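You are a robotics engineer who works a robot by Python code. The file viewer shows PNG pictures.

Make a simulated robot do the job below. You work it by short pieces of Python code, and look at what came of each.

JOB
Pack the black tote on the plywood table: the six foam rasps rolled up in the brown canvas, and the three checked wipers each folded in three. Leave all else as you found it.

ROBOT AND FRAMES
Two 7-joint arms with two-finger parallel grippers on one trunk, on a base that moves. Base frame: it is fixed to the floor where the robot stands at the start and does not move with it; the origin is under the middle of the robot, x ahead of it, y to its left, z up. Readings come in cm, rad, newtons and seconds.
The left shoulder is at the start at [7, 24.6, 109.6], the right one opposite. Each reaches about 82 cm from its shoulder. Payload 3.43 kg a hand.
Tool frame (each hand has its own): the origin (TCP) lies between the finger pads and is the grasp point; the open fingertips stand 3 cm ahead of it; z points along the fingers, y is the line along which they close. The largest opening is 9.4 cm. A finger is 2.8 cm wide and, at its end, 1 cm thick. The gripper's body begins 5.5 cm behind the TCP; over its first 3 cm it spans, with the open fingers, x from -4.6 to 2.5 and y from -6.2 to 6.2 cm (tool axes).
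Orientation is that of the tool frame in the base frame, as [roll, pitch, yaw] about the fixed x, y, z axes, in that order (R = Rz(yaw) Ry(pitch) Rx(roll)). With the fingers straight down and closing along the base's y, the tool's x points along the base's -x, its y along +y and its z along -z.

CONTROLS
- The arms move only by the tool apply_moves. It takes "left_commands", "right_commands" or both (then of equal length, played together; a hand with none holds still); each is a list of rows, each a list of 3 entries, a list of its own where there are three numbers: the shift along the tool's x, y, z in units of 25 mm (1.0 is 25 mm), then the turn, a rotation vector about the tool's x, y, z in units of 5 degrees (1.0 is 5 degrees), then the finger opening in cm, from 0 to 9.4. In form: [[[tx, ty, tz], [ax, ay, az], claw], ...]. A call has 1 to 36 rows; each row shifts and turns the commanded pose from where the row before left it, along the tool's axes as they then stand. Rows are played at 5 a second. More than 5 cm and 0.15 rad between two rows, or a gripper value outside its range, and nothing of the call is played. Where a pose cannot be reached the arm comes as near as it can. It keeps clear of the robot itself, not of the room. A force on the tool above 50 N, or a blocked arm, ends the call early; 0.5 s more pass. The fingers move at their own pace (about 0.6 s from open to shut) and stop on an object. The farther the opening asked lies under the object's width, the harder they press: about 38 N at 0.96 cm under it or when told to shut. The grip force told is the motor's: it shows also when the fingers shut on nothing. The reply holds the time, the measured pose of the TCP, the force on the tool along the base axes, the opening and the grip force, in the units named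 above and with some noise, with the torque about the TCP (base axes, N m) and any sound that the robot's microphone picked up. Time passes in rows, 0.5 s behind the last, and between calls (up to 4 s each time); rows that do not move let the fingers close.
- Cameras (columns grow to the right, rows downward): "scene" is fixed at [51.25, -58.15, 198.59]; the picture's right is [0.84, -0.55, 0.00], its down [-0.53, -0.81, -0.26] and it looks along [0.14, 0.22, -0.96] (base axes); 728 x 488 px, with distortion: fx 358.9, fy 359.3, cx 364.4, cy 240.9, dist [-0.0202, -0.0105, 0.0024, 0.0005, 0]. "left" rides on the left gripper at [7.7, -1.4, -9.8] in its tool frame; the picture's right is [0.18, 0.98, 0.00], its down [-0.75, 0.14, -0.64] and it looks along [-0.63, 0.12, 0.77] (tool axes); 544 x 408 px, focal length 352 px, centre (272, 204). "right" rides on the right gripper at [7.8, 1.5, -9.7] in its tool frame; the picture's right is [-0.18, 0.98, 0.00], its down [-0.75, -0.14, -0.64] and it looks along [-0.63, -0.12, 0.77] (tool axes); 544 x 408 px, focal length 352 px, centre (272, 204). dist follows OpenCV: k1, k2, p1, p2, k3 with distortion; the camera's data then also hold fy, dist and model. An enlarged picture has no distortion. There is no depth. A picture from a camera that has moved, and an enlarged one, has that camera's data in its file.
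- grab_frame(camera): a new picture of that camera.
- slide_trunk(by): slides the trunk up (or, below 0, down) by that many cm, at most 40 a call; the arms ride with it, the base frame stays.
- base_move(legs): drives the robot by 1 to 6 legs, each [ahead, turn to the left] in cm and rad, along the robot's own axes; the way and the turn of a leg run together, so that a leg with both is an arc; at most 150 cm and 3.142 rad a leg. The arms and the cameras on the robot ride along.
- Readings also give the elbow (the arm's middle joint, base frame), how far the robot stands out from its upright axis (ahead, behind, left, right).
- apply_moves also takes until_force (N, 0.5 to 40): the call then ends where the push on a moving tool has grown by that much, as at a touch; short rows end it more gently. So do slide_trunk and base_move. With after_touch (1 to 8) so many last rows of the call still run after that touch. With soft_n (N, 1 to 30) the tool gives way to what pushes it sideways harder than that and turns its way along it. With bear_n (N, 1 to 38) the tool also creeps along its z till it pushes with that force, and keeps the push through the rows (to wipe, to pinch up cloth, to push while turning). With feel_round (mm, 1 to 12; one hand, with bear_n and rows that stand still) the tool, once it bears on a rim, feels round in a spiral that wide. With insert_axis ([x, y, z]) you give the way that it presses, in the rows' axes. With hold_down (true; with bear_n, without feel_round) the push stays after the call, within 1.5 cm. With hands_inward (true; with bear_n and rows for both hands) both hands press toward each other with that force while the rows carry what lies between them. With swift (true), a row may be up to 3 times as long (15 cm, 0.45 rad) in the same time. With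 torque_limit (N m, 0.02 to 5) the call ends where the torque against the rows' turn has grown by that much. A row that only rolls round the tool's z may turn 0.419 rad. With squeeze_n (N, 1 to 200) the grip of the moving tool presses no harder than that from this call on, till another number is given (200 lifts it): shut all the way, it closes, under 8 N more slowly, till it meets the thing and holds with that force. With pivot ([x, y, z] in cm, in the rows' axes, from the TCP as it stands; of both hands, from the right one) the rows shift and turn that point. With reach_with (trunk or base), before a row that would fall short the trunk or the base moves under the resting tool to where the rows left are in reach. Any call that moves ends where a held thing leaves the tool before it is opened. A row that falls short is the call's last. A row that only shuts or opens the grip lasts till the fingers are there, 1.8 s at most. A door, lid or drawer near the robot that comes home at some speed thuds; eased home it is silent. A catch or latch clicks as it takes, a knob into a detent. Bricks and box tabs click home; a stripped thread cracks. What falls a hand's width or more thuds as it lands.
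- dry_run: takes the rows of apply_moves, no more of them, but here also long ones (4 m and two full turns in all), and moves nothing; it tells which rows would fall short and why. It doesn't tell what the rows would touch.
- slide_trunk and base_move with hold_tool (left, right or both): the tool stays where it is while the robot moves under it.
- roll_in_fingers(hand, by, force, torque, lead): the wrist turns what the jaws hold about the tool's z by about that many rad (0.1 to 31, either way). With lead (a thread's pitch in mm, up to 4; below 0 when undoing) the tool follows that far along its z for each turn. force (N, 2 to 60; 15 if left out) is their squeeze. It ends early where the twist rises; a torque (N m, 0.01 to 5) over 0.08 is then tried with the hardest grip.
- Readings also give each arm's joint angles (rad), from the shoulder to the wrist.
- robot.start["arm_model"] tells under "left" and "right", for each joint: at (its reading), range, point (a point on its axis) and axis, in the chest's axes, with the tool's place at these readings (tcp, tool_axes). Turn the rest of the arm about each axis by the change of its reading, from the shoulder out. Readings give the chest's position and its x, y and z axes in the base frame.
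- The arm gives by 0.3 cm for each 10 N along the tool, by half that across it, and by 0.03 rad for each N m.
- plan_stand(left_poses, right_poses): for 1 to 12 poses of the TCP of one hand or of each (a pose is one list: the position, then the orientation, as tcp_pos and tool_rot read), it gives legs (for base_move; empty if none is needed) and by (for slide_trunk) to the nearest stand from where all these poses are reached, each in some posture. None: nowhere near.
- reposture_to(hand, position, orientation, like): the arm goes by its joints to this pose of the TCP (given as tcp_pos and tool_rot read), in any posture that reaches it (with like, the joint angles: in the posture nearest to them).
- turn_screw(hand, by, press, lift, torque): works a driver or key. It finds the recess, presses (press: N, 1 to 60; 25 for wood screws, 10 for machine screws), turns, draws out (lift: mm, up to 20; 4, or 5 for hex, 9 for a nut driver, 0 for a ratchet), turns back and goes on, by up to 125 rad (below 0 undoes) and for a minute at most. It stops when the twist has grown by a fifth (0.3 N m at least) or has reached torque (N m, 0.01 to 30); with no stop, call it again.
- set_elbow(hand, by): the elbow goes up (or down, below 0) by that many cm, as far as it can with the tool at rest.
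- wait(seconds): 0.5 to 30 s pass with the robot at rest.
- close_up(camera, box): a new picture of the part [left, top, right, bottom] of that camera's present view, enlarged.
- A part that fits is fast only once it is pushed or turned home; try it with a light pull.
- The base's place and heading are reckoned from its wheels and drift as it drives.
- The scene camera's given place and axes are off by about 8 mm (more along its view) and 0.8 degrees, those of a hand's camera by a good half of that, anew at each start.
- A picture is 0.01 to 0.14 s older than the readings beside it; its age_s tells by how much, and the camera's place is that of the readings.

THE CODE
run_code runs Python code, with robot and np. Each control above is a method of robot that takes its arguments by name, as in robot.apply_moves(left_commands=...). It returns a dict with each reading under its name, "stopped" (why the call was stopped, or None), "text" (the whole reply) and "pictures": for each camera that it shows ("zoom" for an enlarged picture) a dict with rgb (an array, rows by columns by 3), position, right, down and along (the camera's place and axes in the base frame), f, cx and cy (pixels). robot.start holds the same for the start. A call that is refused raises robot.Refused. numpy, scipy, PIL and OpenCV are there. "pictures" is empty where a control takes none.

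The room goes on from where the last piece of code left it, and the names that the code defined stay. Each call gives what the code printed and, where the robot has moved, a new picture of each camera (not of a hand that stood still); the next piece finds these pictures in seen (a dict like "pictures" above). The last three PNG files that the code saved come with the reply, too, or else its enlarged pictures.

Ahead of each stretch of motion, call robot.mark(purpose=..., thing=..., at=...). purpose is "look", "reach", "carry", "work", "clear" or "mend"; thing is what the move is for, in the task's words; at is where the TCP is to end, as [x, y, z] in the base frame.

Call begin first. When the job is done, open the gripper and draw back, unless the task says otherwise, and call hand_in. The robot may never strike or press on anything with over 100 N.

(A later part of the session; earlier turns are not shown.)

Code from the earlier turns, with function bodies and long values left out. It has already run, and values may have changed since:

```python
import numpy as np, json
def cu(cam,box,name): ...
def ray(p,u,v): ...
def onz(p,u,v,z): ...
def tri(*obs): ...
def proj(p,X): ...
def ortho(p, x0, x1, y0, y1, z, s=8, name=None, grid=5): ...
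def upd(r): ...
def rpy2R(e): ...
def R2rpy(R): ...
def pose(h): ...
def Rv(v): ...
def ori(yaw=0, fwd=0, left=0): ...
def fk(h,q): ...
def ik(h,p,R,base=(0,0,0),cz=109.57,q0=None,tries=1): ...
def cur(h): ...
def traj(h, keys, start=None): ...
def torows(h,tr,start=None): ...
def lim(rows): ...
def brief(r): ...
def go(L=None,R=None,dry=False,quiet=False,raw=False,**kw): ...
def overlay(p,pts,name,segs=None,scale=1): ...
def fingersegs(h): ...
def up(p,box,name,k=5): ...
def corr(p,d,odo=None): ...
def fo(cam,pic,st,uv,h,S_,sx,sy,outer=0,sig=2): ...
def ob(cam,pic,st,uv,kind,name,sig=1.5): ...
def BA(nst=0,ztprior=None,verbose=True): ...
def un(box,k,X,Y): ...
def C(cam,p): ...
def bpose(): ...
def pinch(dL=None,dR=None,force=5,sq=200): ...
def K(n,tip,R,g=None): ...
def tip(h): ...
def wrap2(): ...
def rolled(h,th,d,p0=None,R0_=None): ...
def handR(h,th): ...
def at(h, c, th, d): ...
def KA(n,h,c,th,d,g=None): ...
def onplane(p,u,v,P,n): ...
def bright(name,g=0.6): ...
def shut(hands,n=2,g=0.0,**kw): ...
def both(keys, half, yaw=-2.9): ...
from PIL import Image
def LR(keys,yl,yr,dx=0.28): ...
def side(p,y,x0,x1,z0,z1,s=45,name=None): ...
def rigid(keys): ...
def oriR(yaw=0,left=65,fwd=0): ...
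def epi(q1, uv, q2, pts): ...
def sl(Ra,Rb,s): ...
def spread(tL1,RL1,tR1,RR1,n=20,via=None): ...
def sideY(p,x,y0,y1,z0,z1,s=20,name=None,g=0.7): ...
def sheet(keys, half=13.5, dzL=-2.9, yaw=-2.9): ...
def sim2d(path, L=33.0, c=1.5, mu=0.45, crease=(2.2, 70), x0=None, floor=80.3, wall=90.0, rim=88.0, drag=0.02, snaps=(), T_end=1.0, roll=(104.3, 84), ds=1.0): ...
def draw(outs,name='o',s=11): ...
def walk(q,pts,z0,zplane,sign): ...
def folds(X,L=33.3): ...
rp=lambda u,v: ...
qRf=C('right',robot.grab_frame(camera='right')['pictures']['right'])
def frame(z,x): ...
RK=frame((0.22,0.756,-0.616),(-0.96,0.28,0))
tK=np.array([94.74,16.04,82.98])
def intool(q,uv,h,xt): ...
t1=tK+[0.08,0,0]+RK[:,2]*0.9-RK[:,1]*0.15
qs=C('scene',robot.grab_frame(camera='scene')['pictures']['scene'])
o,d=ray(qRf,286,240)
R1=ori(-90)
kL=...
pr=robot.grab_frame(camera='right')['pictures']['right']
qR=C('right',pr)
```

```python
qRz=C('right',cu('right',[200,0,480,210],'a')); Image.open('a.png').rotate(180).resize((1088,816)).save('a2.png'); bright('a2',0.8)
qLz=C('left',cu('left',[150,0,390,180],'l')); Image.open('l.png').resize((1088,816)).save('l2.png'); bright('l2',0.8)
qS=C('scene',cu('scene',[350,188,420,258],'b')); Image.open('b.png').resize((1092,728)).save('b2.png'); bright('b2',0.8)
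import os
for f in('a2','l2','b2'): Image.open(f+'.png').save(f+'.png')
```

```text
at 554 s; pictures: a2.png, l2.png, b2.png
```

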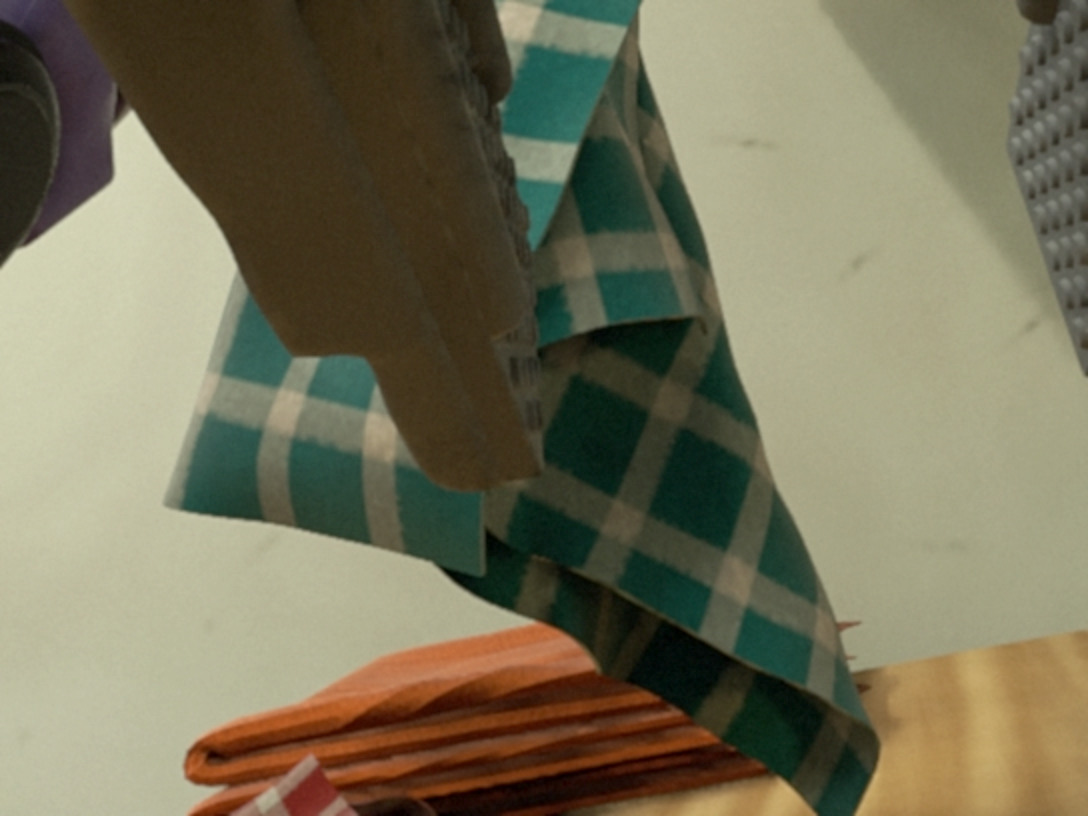

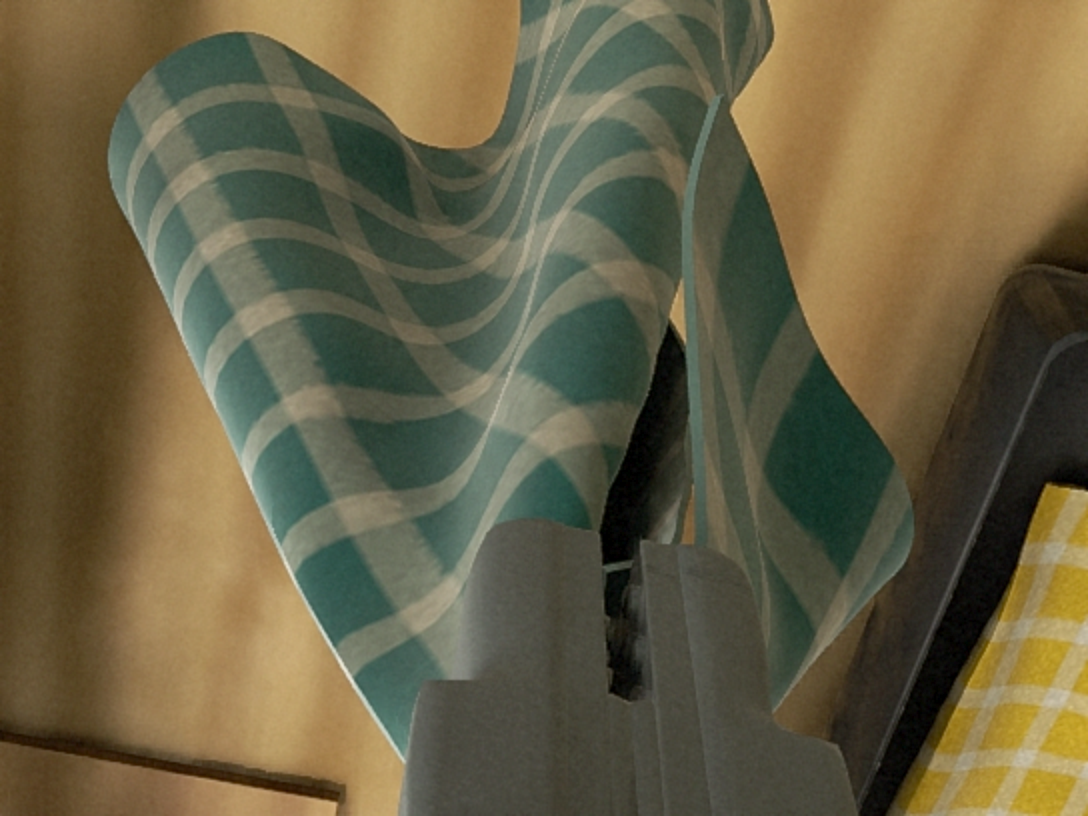

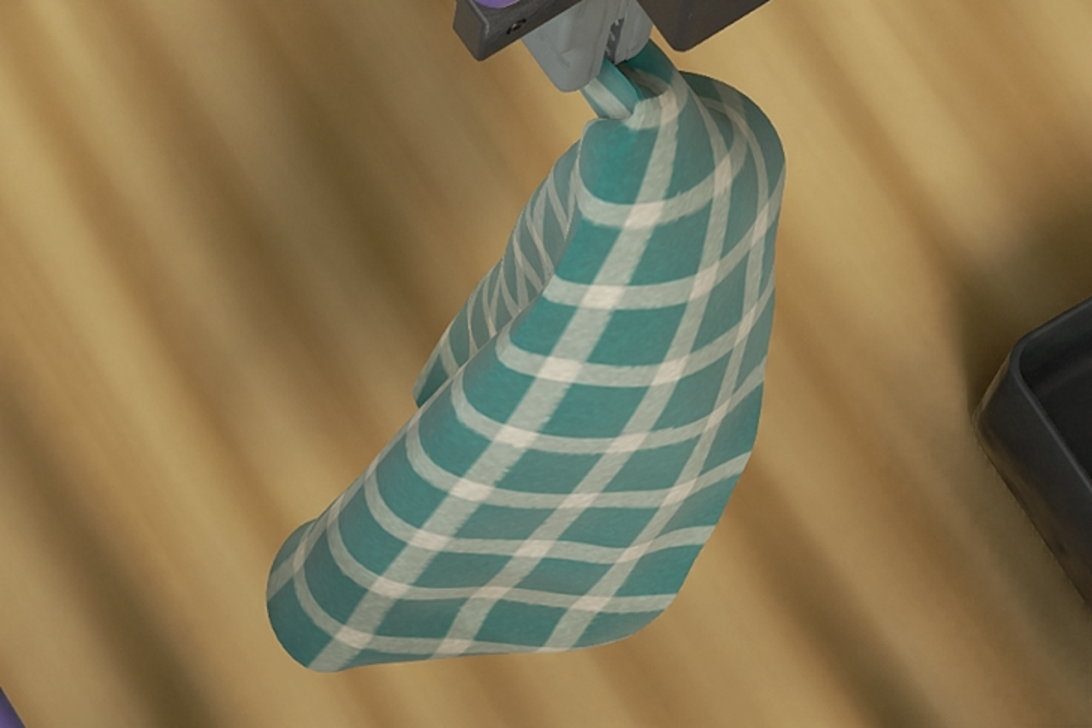

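```python
rp=lambda u,v:(544-u/2,408-v/2)
tl=tip('left'); print(tl)
X,e=tri((qRz,*rp(700,318)),(qLz,360,47.5)); print('P?',X,e)
b=lambda u,v:(u/1.5,v/1.5)
pol=[b(*p) for p in[(270,590),(285,655),(320,671),(450,657),(560,650),(625,640),(665,605),(700,540),(745,470),(765,370),(785,170),(760,105),(690,72)]]
for uv in[(485,573),(405,553),(295,527),(165,503),(535,245),(585,130),(640,0)]:
    X,e,w=epi(qRz,rp(*uv),qS,pol); print(uv,X,round(e,2),w*1.5,round(np.linalg.norm(X-tl),1))
o,d=ray(qRz,*rp(700,318))
for y in(-38,-35,-32,-29): X=o+d*(y-o[1])/d[1]; print('P',X,round(np.linalg.norm(X-tl),1),proj(qLz,X)*2,proj(qS,X)*1.5)
o,d=ray(qR,260,0)
for y in(-35,-32,-29,-26): X=o+d*(y-o[1])/d[1]; print('C',X,round(np.linalg.norm(X-tl),1),proj(qS,X)*1.5)
for uv in[(720,95),(912,520)]:
    o,d=ray(qLz,uv[0]/2,uv[1]/2)
    for z in(119,116,113,110,105): X=o+d*(z-o[2])/d[2]; print(uv,X,proj(qS,X)*1.5)
```

```text
[ 74.7  -35.13 121.4 ]
P? [ 77.28 -34.46  99.39] [0.16, 0.16]
(485, 573) [ 73.04 -42.89  94.48] 0.0 [586.9  645.86] 28.1
(405, 553) [ 71.35 -42.19  95.08] 0.0 [525.86 652.17] 27.5
(295, 527) [ 68.78 -40.97  95.94] 0.01 [427.59 659.41] 26.8
(165, 503) [ 65.28 -38.9   96.97] 0.07 [285. 655.] 26.5
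(535, 245) [ 74.81 -43.74 100.35] 0.01 [675.86 584.83] 22.7
(585, 130) [ 76.01 -43.22 102.62] 0.0 [710.86 523.1 ] 20.5
(640, 0) [ 77.44 -42.42 105.51] 0.01 [751.21 438.97] 17.7
P [ 77.39 -38.    99.  ] 22.7 [674.36 269.46] [629.08 381.28]
P [ 77.16 -35.    99.31] 22.2 [699.4  120.86] [562.25 296.6 ]
P [ 76.93 -32.    99.63] 22.1 [728.05 -49.19] [495.78 212.39]
P [ 76.71 -29.    99.94] 22.4 [ 761.16 -245.67] [429.68 128.64]
C [ 79.05 -35.    87.49] 34.2 [583.19 389.95]
C [ 78.97 -32.    86.81] 35.0 [525.43 321.6 ]
C [ 78.9  -29.    86.13] 36.0 [468.91 254.71]
C [ 78.83 -26.    85.45] 37.3 [413.6  189.25]
(720, 95) [ 74.94 -30.63 119.  ] [439.95 -84.46]
(720, 95) [ 75.32 -31.21 116.  ] [461.47 -19.75]
(720, 95) [ 75.7 -31.8 113. ] [481.65  40.96]
(720, 95) [ 76.09 -32.38 110.  ] [500.62  98.02]
(720, 95) [ 76.72 -33.36 105.  ] [529.82 185.87]
(912, 520) [ 77.88 -34.09 119.  ] [630.47 -32.67]
(912, 520) [ 78.84 -35.35 116.  ] [682.34  40.5 ]
(912, 520) [ 79.8  -36.62 113.  ] [731.04 109.21]
(912, 520) [ 80.76 -37.88 110.  ] [776.86 173.85]
(912, 520) [ 82.36 -39.99 105.  ] [847.48 273.48]
at 554 s; pictures: none, as the robot has not moved
```

```python
q1=C('scene',cu('scene',[380,186,412,212],'b')); Image.open('b.png').resize((1092,728)).save('b2.png'); bright('b2',0.6)
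q2=C('left',cu('left',[250,60,370,170],'l')); Image.open('l.png').resize((1088,816)).save('l2.png'); bright('l2',0.55)
q3=C('right',cu('right',[280,120,380,260],'a')); Image.open('a.png').rotate(180).resize((1088,816)).save('a2.png'); bright('a2',0.7)
for f in('a2','l2','b2'): Image.open(f+'.png').save(f+'.png')
```

```text
at 554 s; pictures: a2.png, l2.png, b2.png
```

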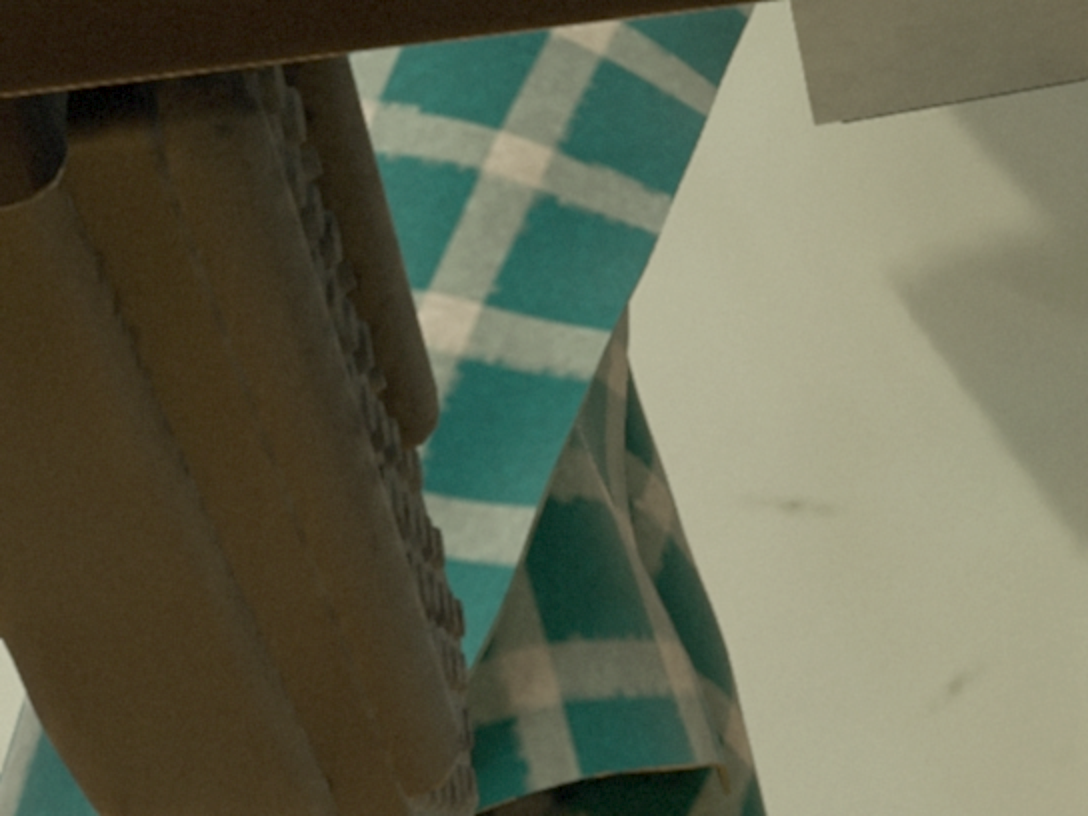

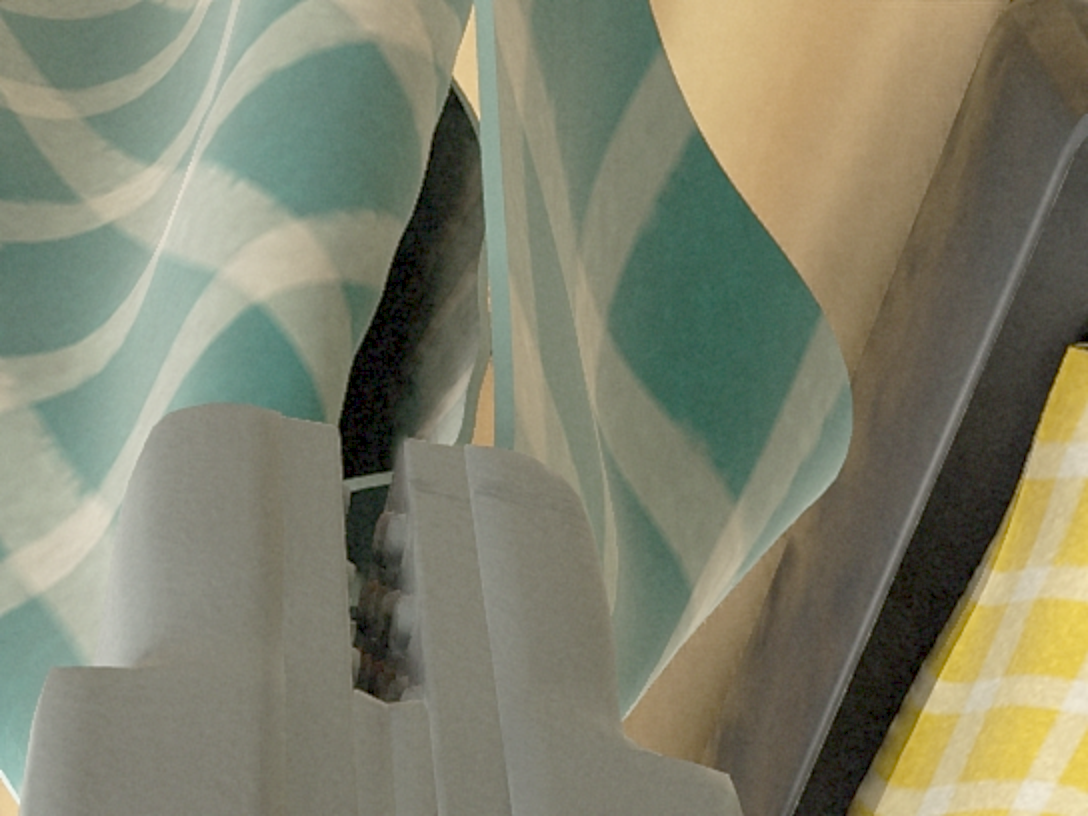

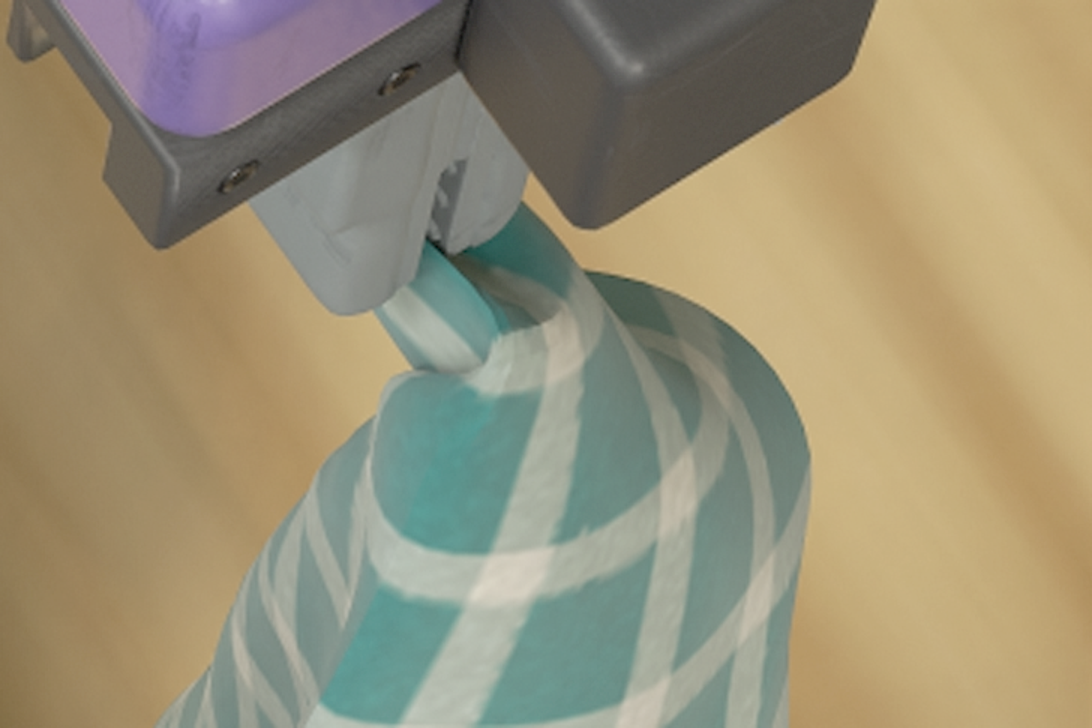

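```python
robot.mark(purpose='reach',thing='second corner of the teal checked wiper',at=[75,-40,100])
kL=[K(14,(74.5,-35,121.5),ori(-185))]
kR=[K(14,(78.5,-53,99.5),oriR(12,70),5)]
go(L=kL,R=kR,dry=True)
r=go(L=kL,R=kR)
upd(robot.wait(seconds=2))
qS=C('scene',cu('scene',[345,178,425,258],'b')); bright('b',0.8)
qRz=C('right',cu('right',[130,0,490,270],'a')); Image.open('a.png').rotate(180).resize((1088,816)).save('a2.png'); bright('a2',0.7)
qLz=C('left',cu('left',[150,0,390,180],'l')); bright('l',0.7)
for f in('a2','l','b'): Image.open(f+'.png').save(f+'.png')
```

```text
{'left_commands': array([0.  , 0.12]), 'right_commands': array([0.45, 0.01])} 14 every row is in reach
t 556.9 stopped: None
  left [74.76, -35.09, 124.37] [-3.14, 0.009, -0.087] F [-0.7, -0.8, 0.4] w 0.19 38.1 q [2.573, 0.901, 1.506, 1.883, 0.487, -2.735, -0.85]
  right [78.8, -55.68, 100.69] [3.136, 1.222, -1.368] F [1.1, 3.4, 0.3] w 4.98 0.0 q [1.597, 1.04, 1.459, 2.218, -0.314, -0.773, -1.035]
  ["left joints allow a turn about the tool's z of: [2.269, -4.189]", "right joints allow a turn about the tool's z of: [5.061, -2.618]"]
at 559 s; pictures: scene, right, left, a2.png, l.png, b.png
```

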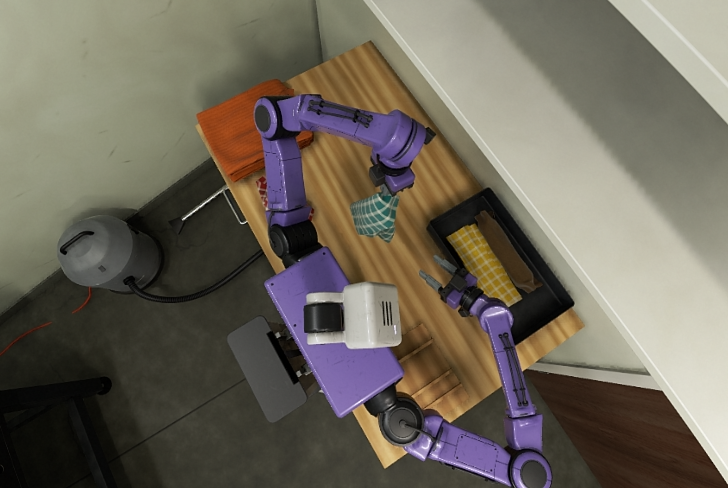

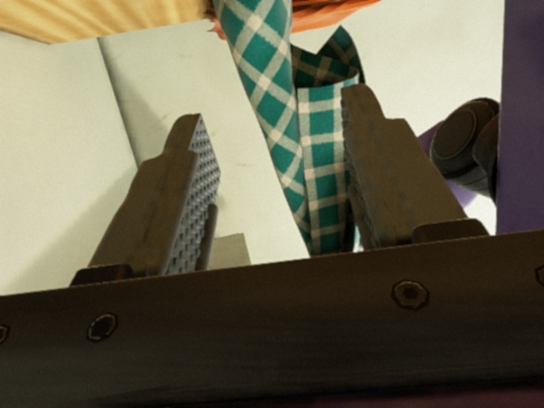

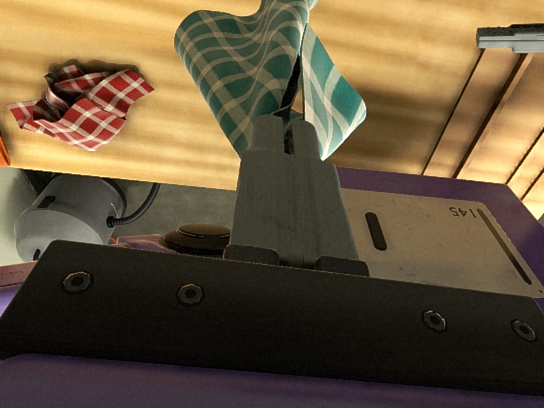

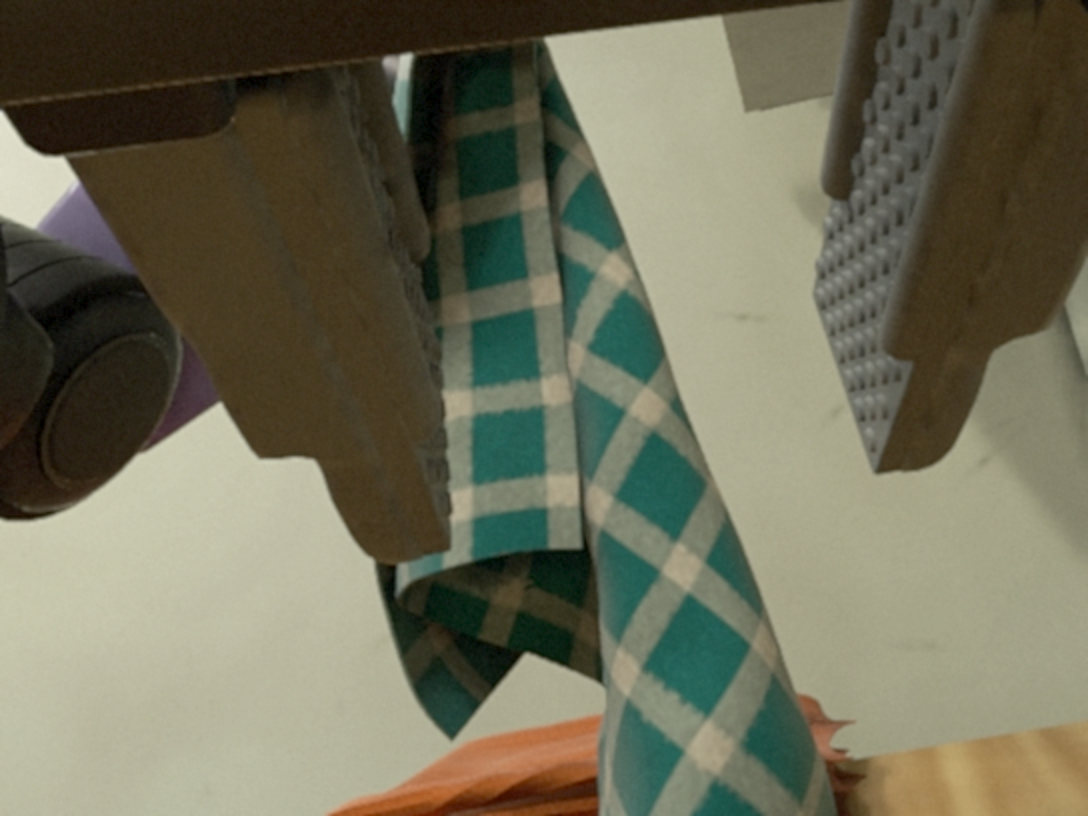

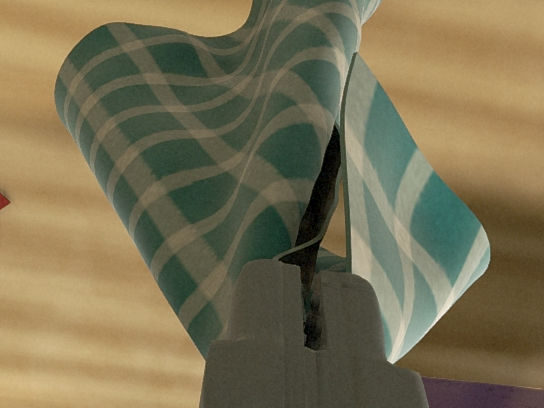

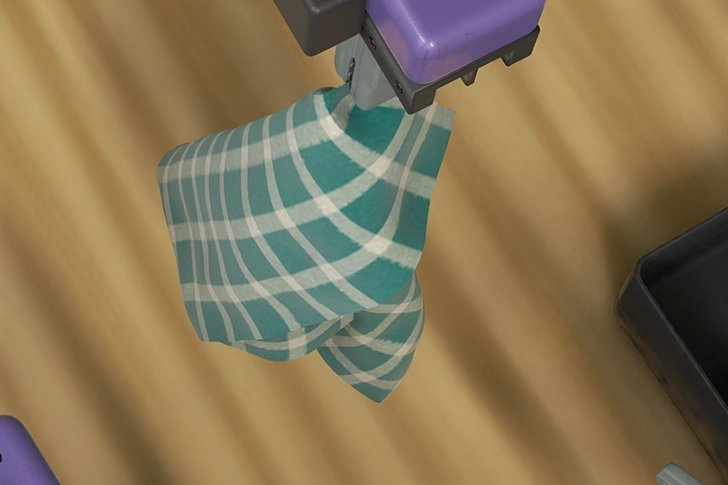

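```python
from PIL import Image
for c in ['scene','left','right']:
    p=robot.grab_frame(camera=c)['pictures'][c]
    globals()['F_'+c]=p
    Image.fromarray(p['rgb']).resize((p['rgb'].shape[1]*2,p['rgb'].shape[0]*2),Image.LANCZOS).save(f'f_{c}.png')
```

```text
at 559 s; pictures: f_scene.png, f_left.png, f_right.png
```

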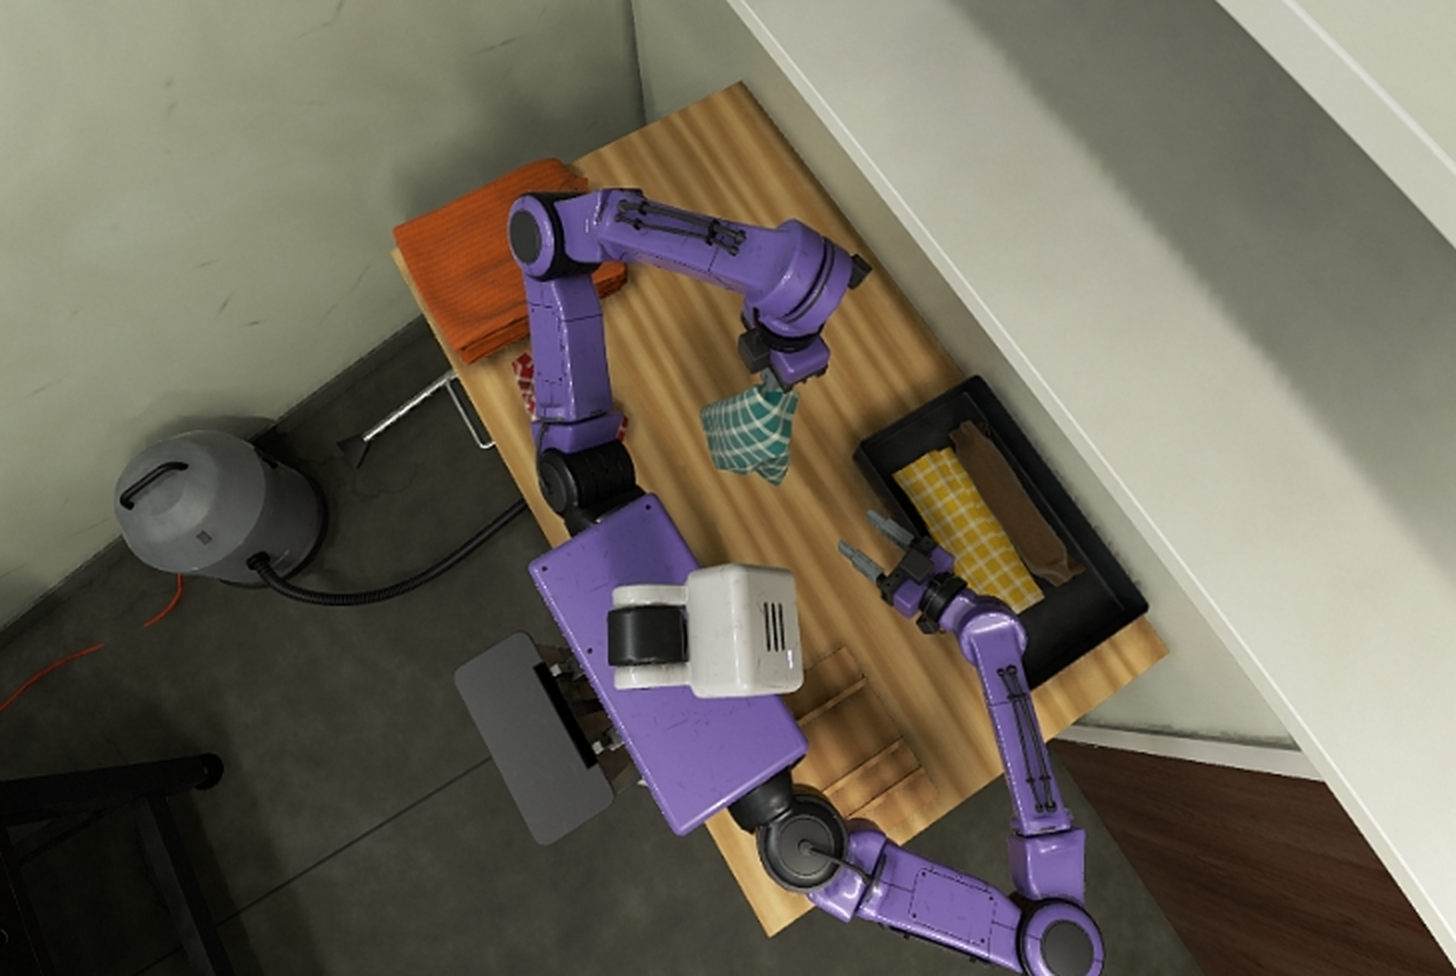

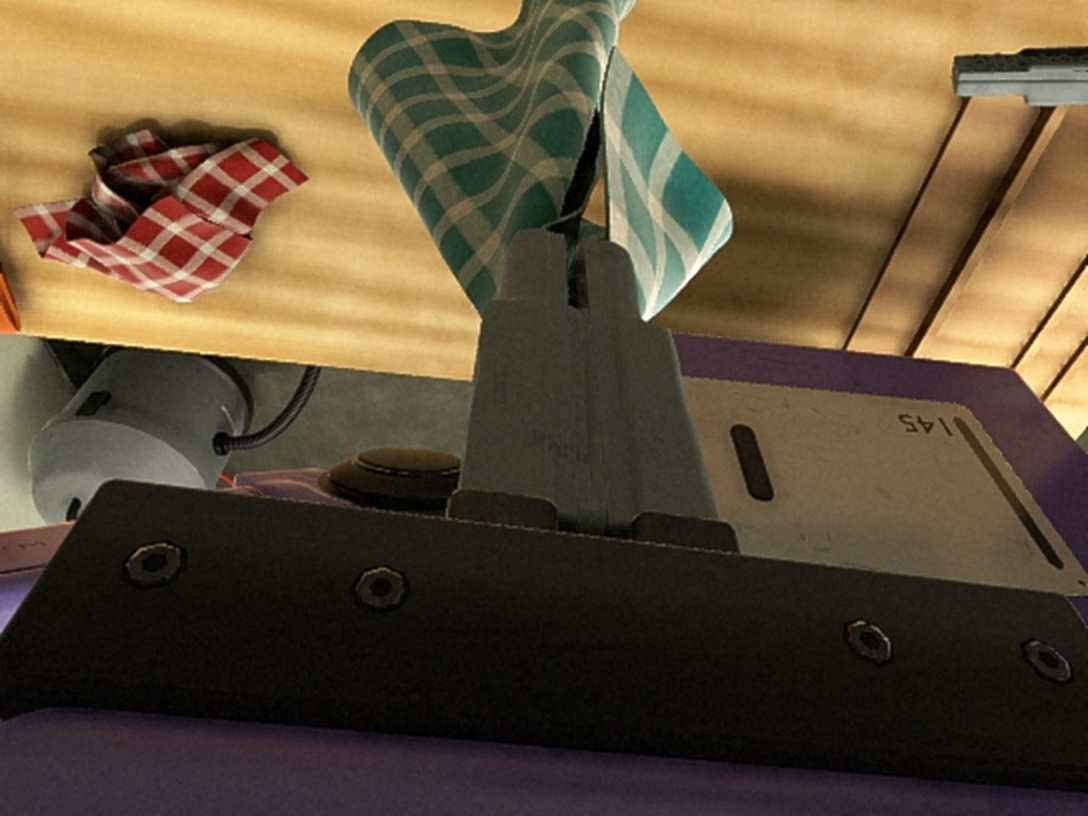

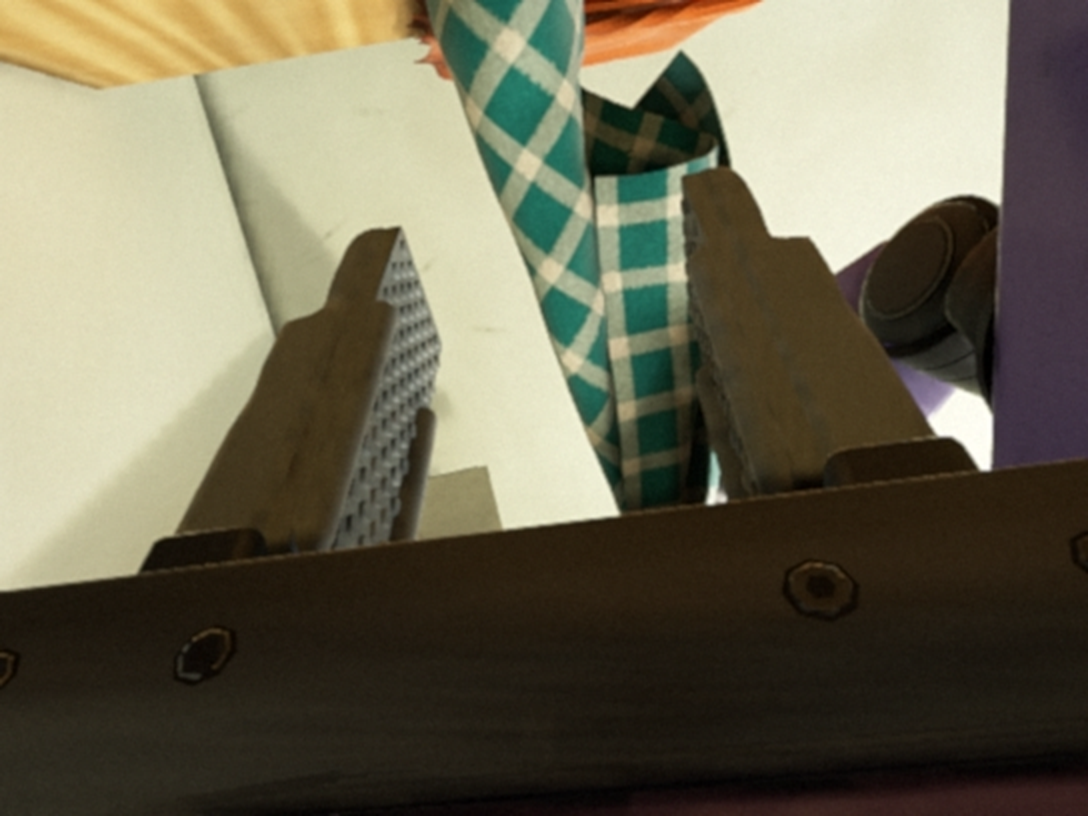

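```python
def cub(cam,box,name,rot=False,sc=2,gam=0.7):
    p=cu(cam,box,name); a=p['rgb'].astype(float)/255
    im=Image.fromarray((255*a**gam).astype(np.uint8))
    if rot: im=im.rotate(180)
    im=im.resize((int(im.size[0]*sc),int(im.size[1]*sc)),Image.LANCZOS); im.save(name+'.png'); print(name,p['rgb'].shape); return p
zS=cub('scene',[335,170,455,250],'zS')
zL=cub('left',[160,0,390,172],'zL')
zR=cub('right',[150,0,500,262],'zR',rot=True)
print(tip('left'),tip('right'))
```

```text
zS (485, 728, 3)
zL (408, 544, 3)
zR (408, 544, 3)
[ 74.76 -35.09 121.38] [ 78.22 -52.91  99.65]
at 559 s; pictures: zS.png, zL.png, zR.png
```

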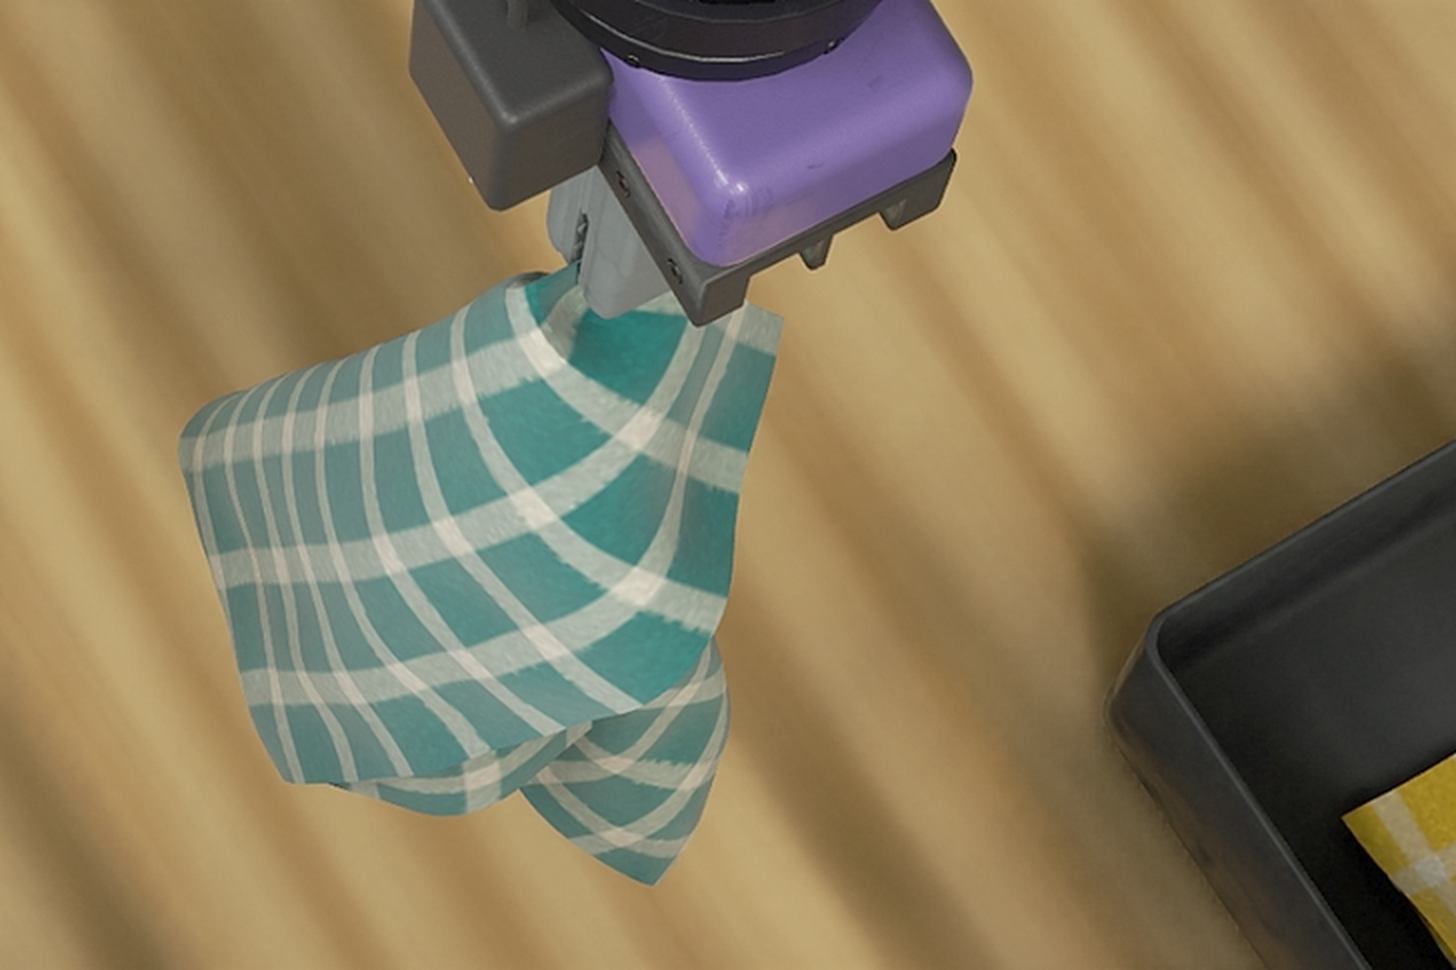

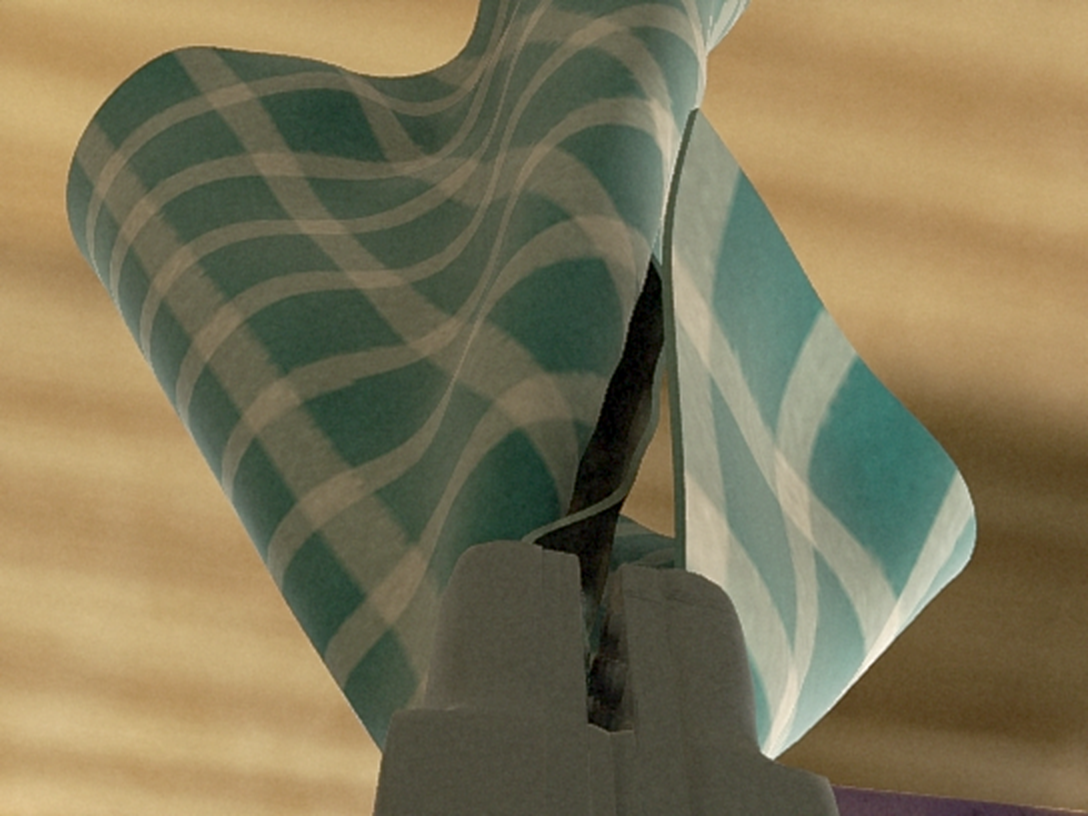

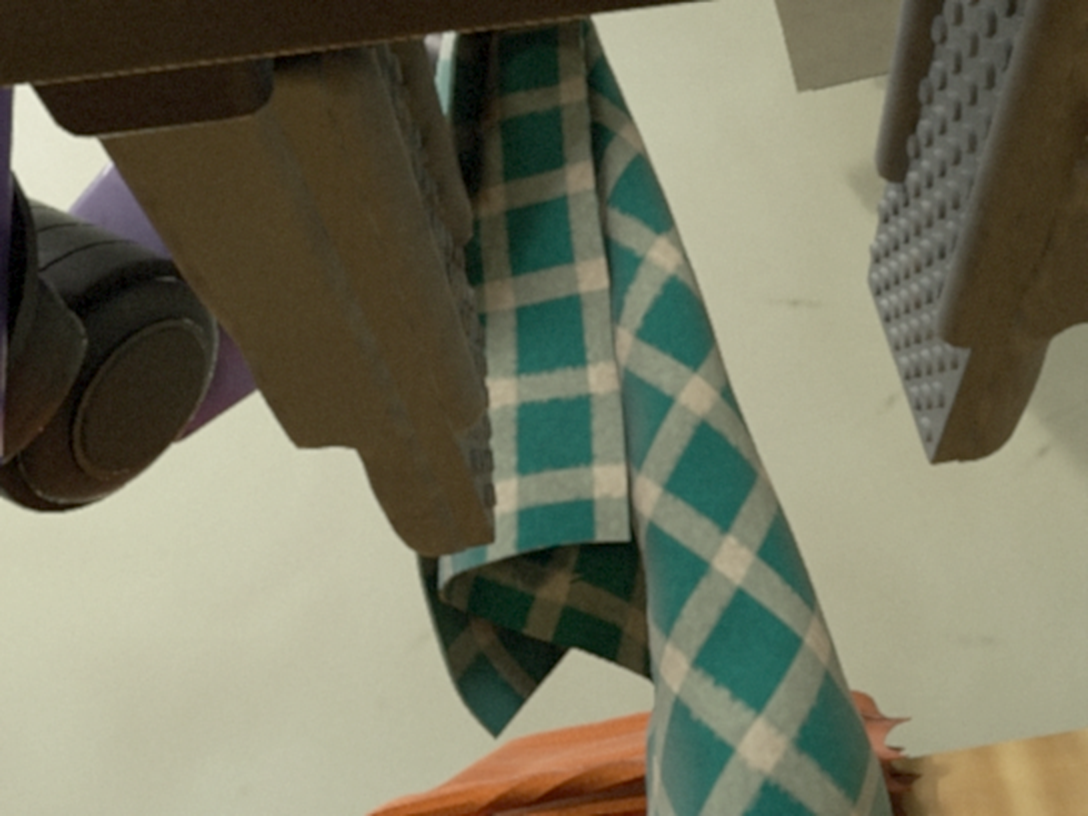

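```python
qS=C('scene',zS); qL=C('left',zL); qR=C('right',zR)
rr=lambda u,v:(543-u/2,407-v/2)
h2=lambda u,v:(u/2,v/2)
print('top corner',tri((qS,*h2(783,318)),(qL,*h2(695,110))))
print('tip proj S',proj(qS,tip('left'))*2,'L',proj(qL,tip('left'))*2)
# P: right cam with depth guesses
o,d=ray(qR,*rr(630,541))
for y in(-42,-40,-38,-36,-34,-32):
    X=o+d*(y-o[1])/d[1]; print('P',X.round(1),proj(qS,X)*2,proj(qL,X)*2)
o,d=ray(qR,*rr(497,736))
for y in(-38,-34,-30,-28,-26):
    X=o+d*(y-o[1])/d[1]; print('Q',X.round(1),proj(qS,X)*2,proj(qL,X)*2)
zS2=cub('scene',[375,178,411,202],'zS2')
zL2=cub('left',[230,60,340,142],'zL2',gam=0.55)
```

```text
top corner (array([ 78.5 , -36.15, 115.61]), [0.25, 0.25])
tip proj S [611.79 253.47] L [577.9 705.5]
P [ 74.9 -42.   98.5] [711.44 858.55] [911.99 109.69]
P [ 74.5 -40.   98.5] [649.63 799.39] [807.35 122.24]
P [ 74.1 -38.   98.6] [588.17 740.55] [703.29 134.72]
P [ 73.7 -36.   98.7] [527.04 682.02] [599.82 147.13]
P [ 73.3 -34.   98.8] [466.24 623.82] [496.92 159.47]
P [ 72.9 -32.   98.8] [405.77 565.93] [394.59 171.75]
Q [ 70.2 -38.   94.7] [445.76 869.94] [662.2  274.45]
Q [ 68.8 -34.   94.3] [309.31 773.87] [484.15 311.02]
Q [ 67.4 -30.   93.9] [175.37 679.58] [314.58 345.85]
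Q [ 66.7 -28.   93.8] [109.32 633.08] [232.78 362.66]
Q [ 66.  -26.   93.6] [ 43.88 587.  ] [152.89 379.07]
zS2 (485, 728, 3)
zL2 (408, 544, 3)
at 559 s; pictures: zS2.png, zL2.png
```

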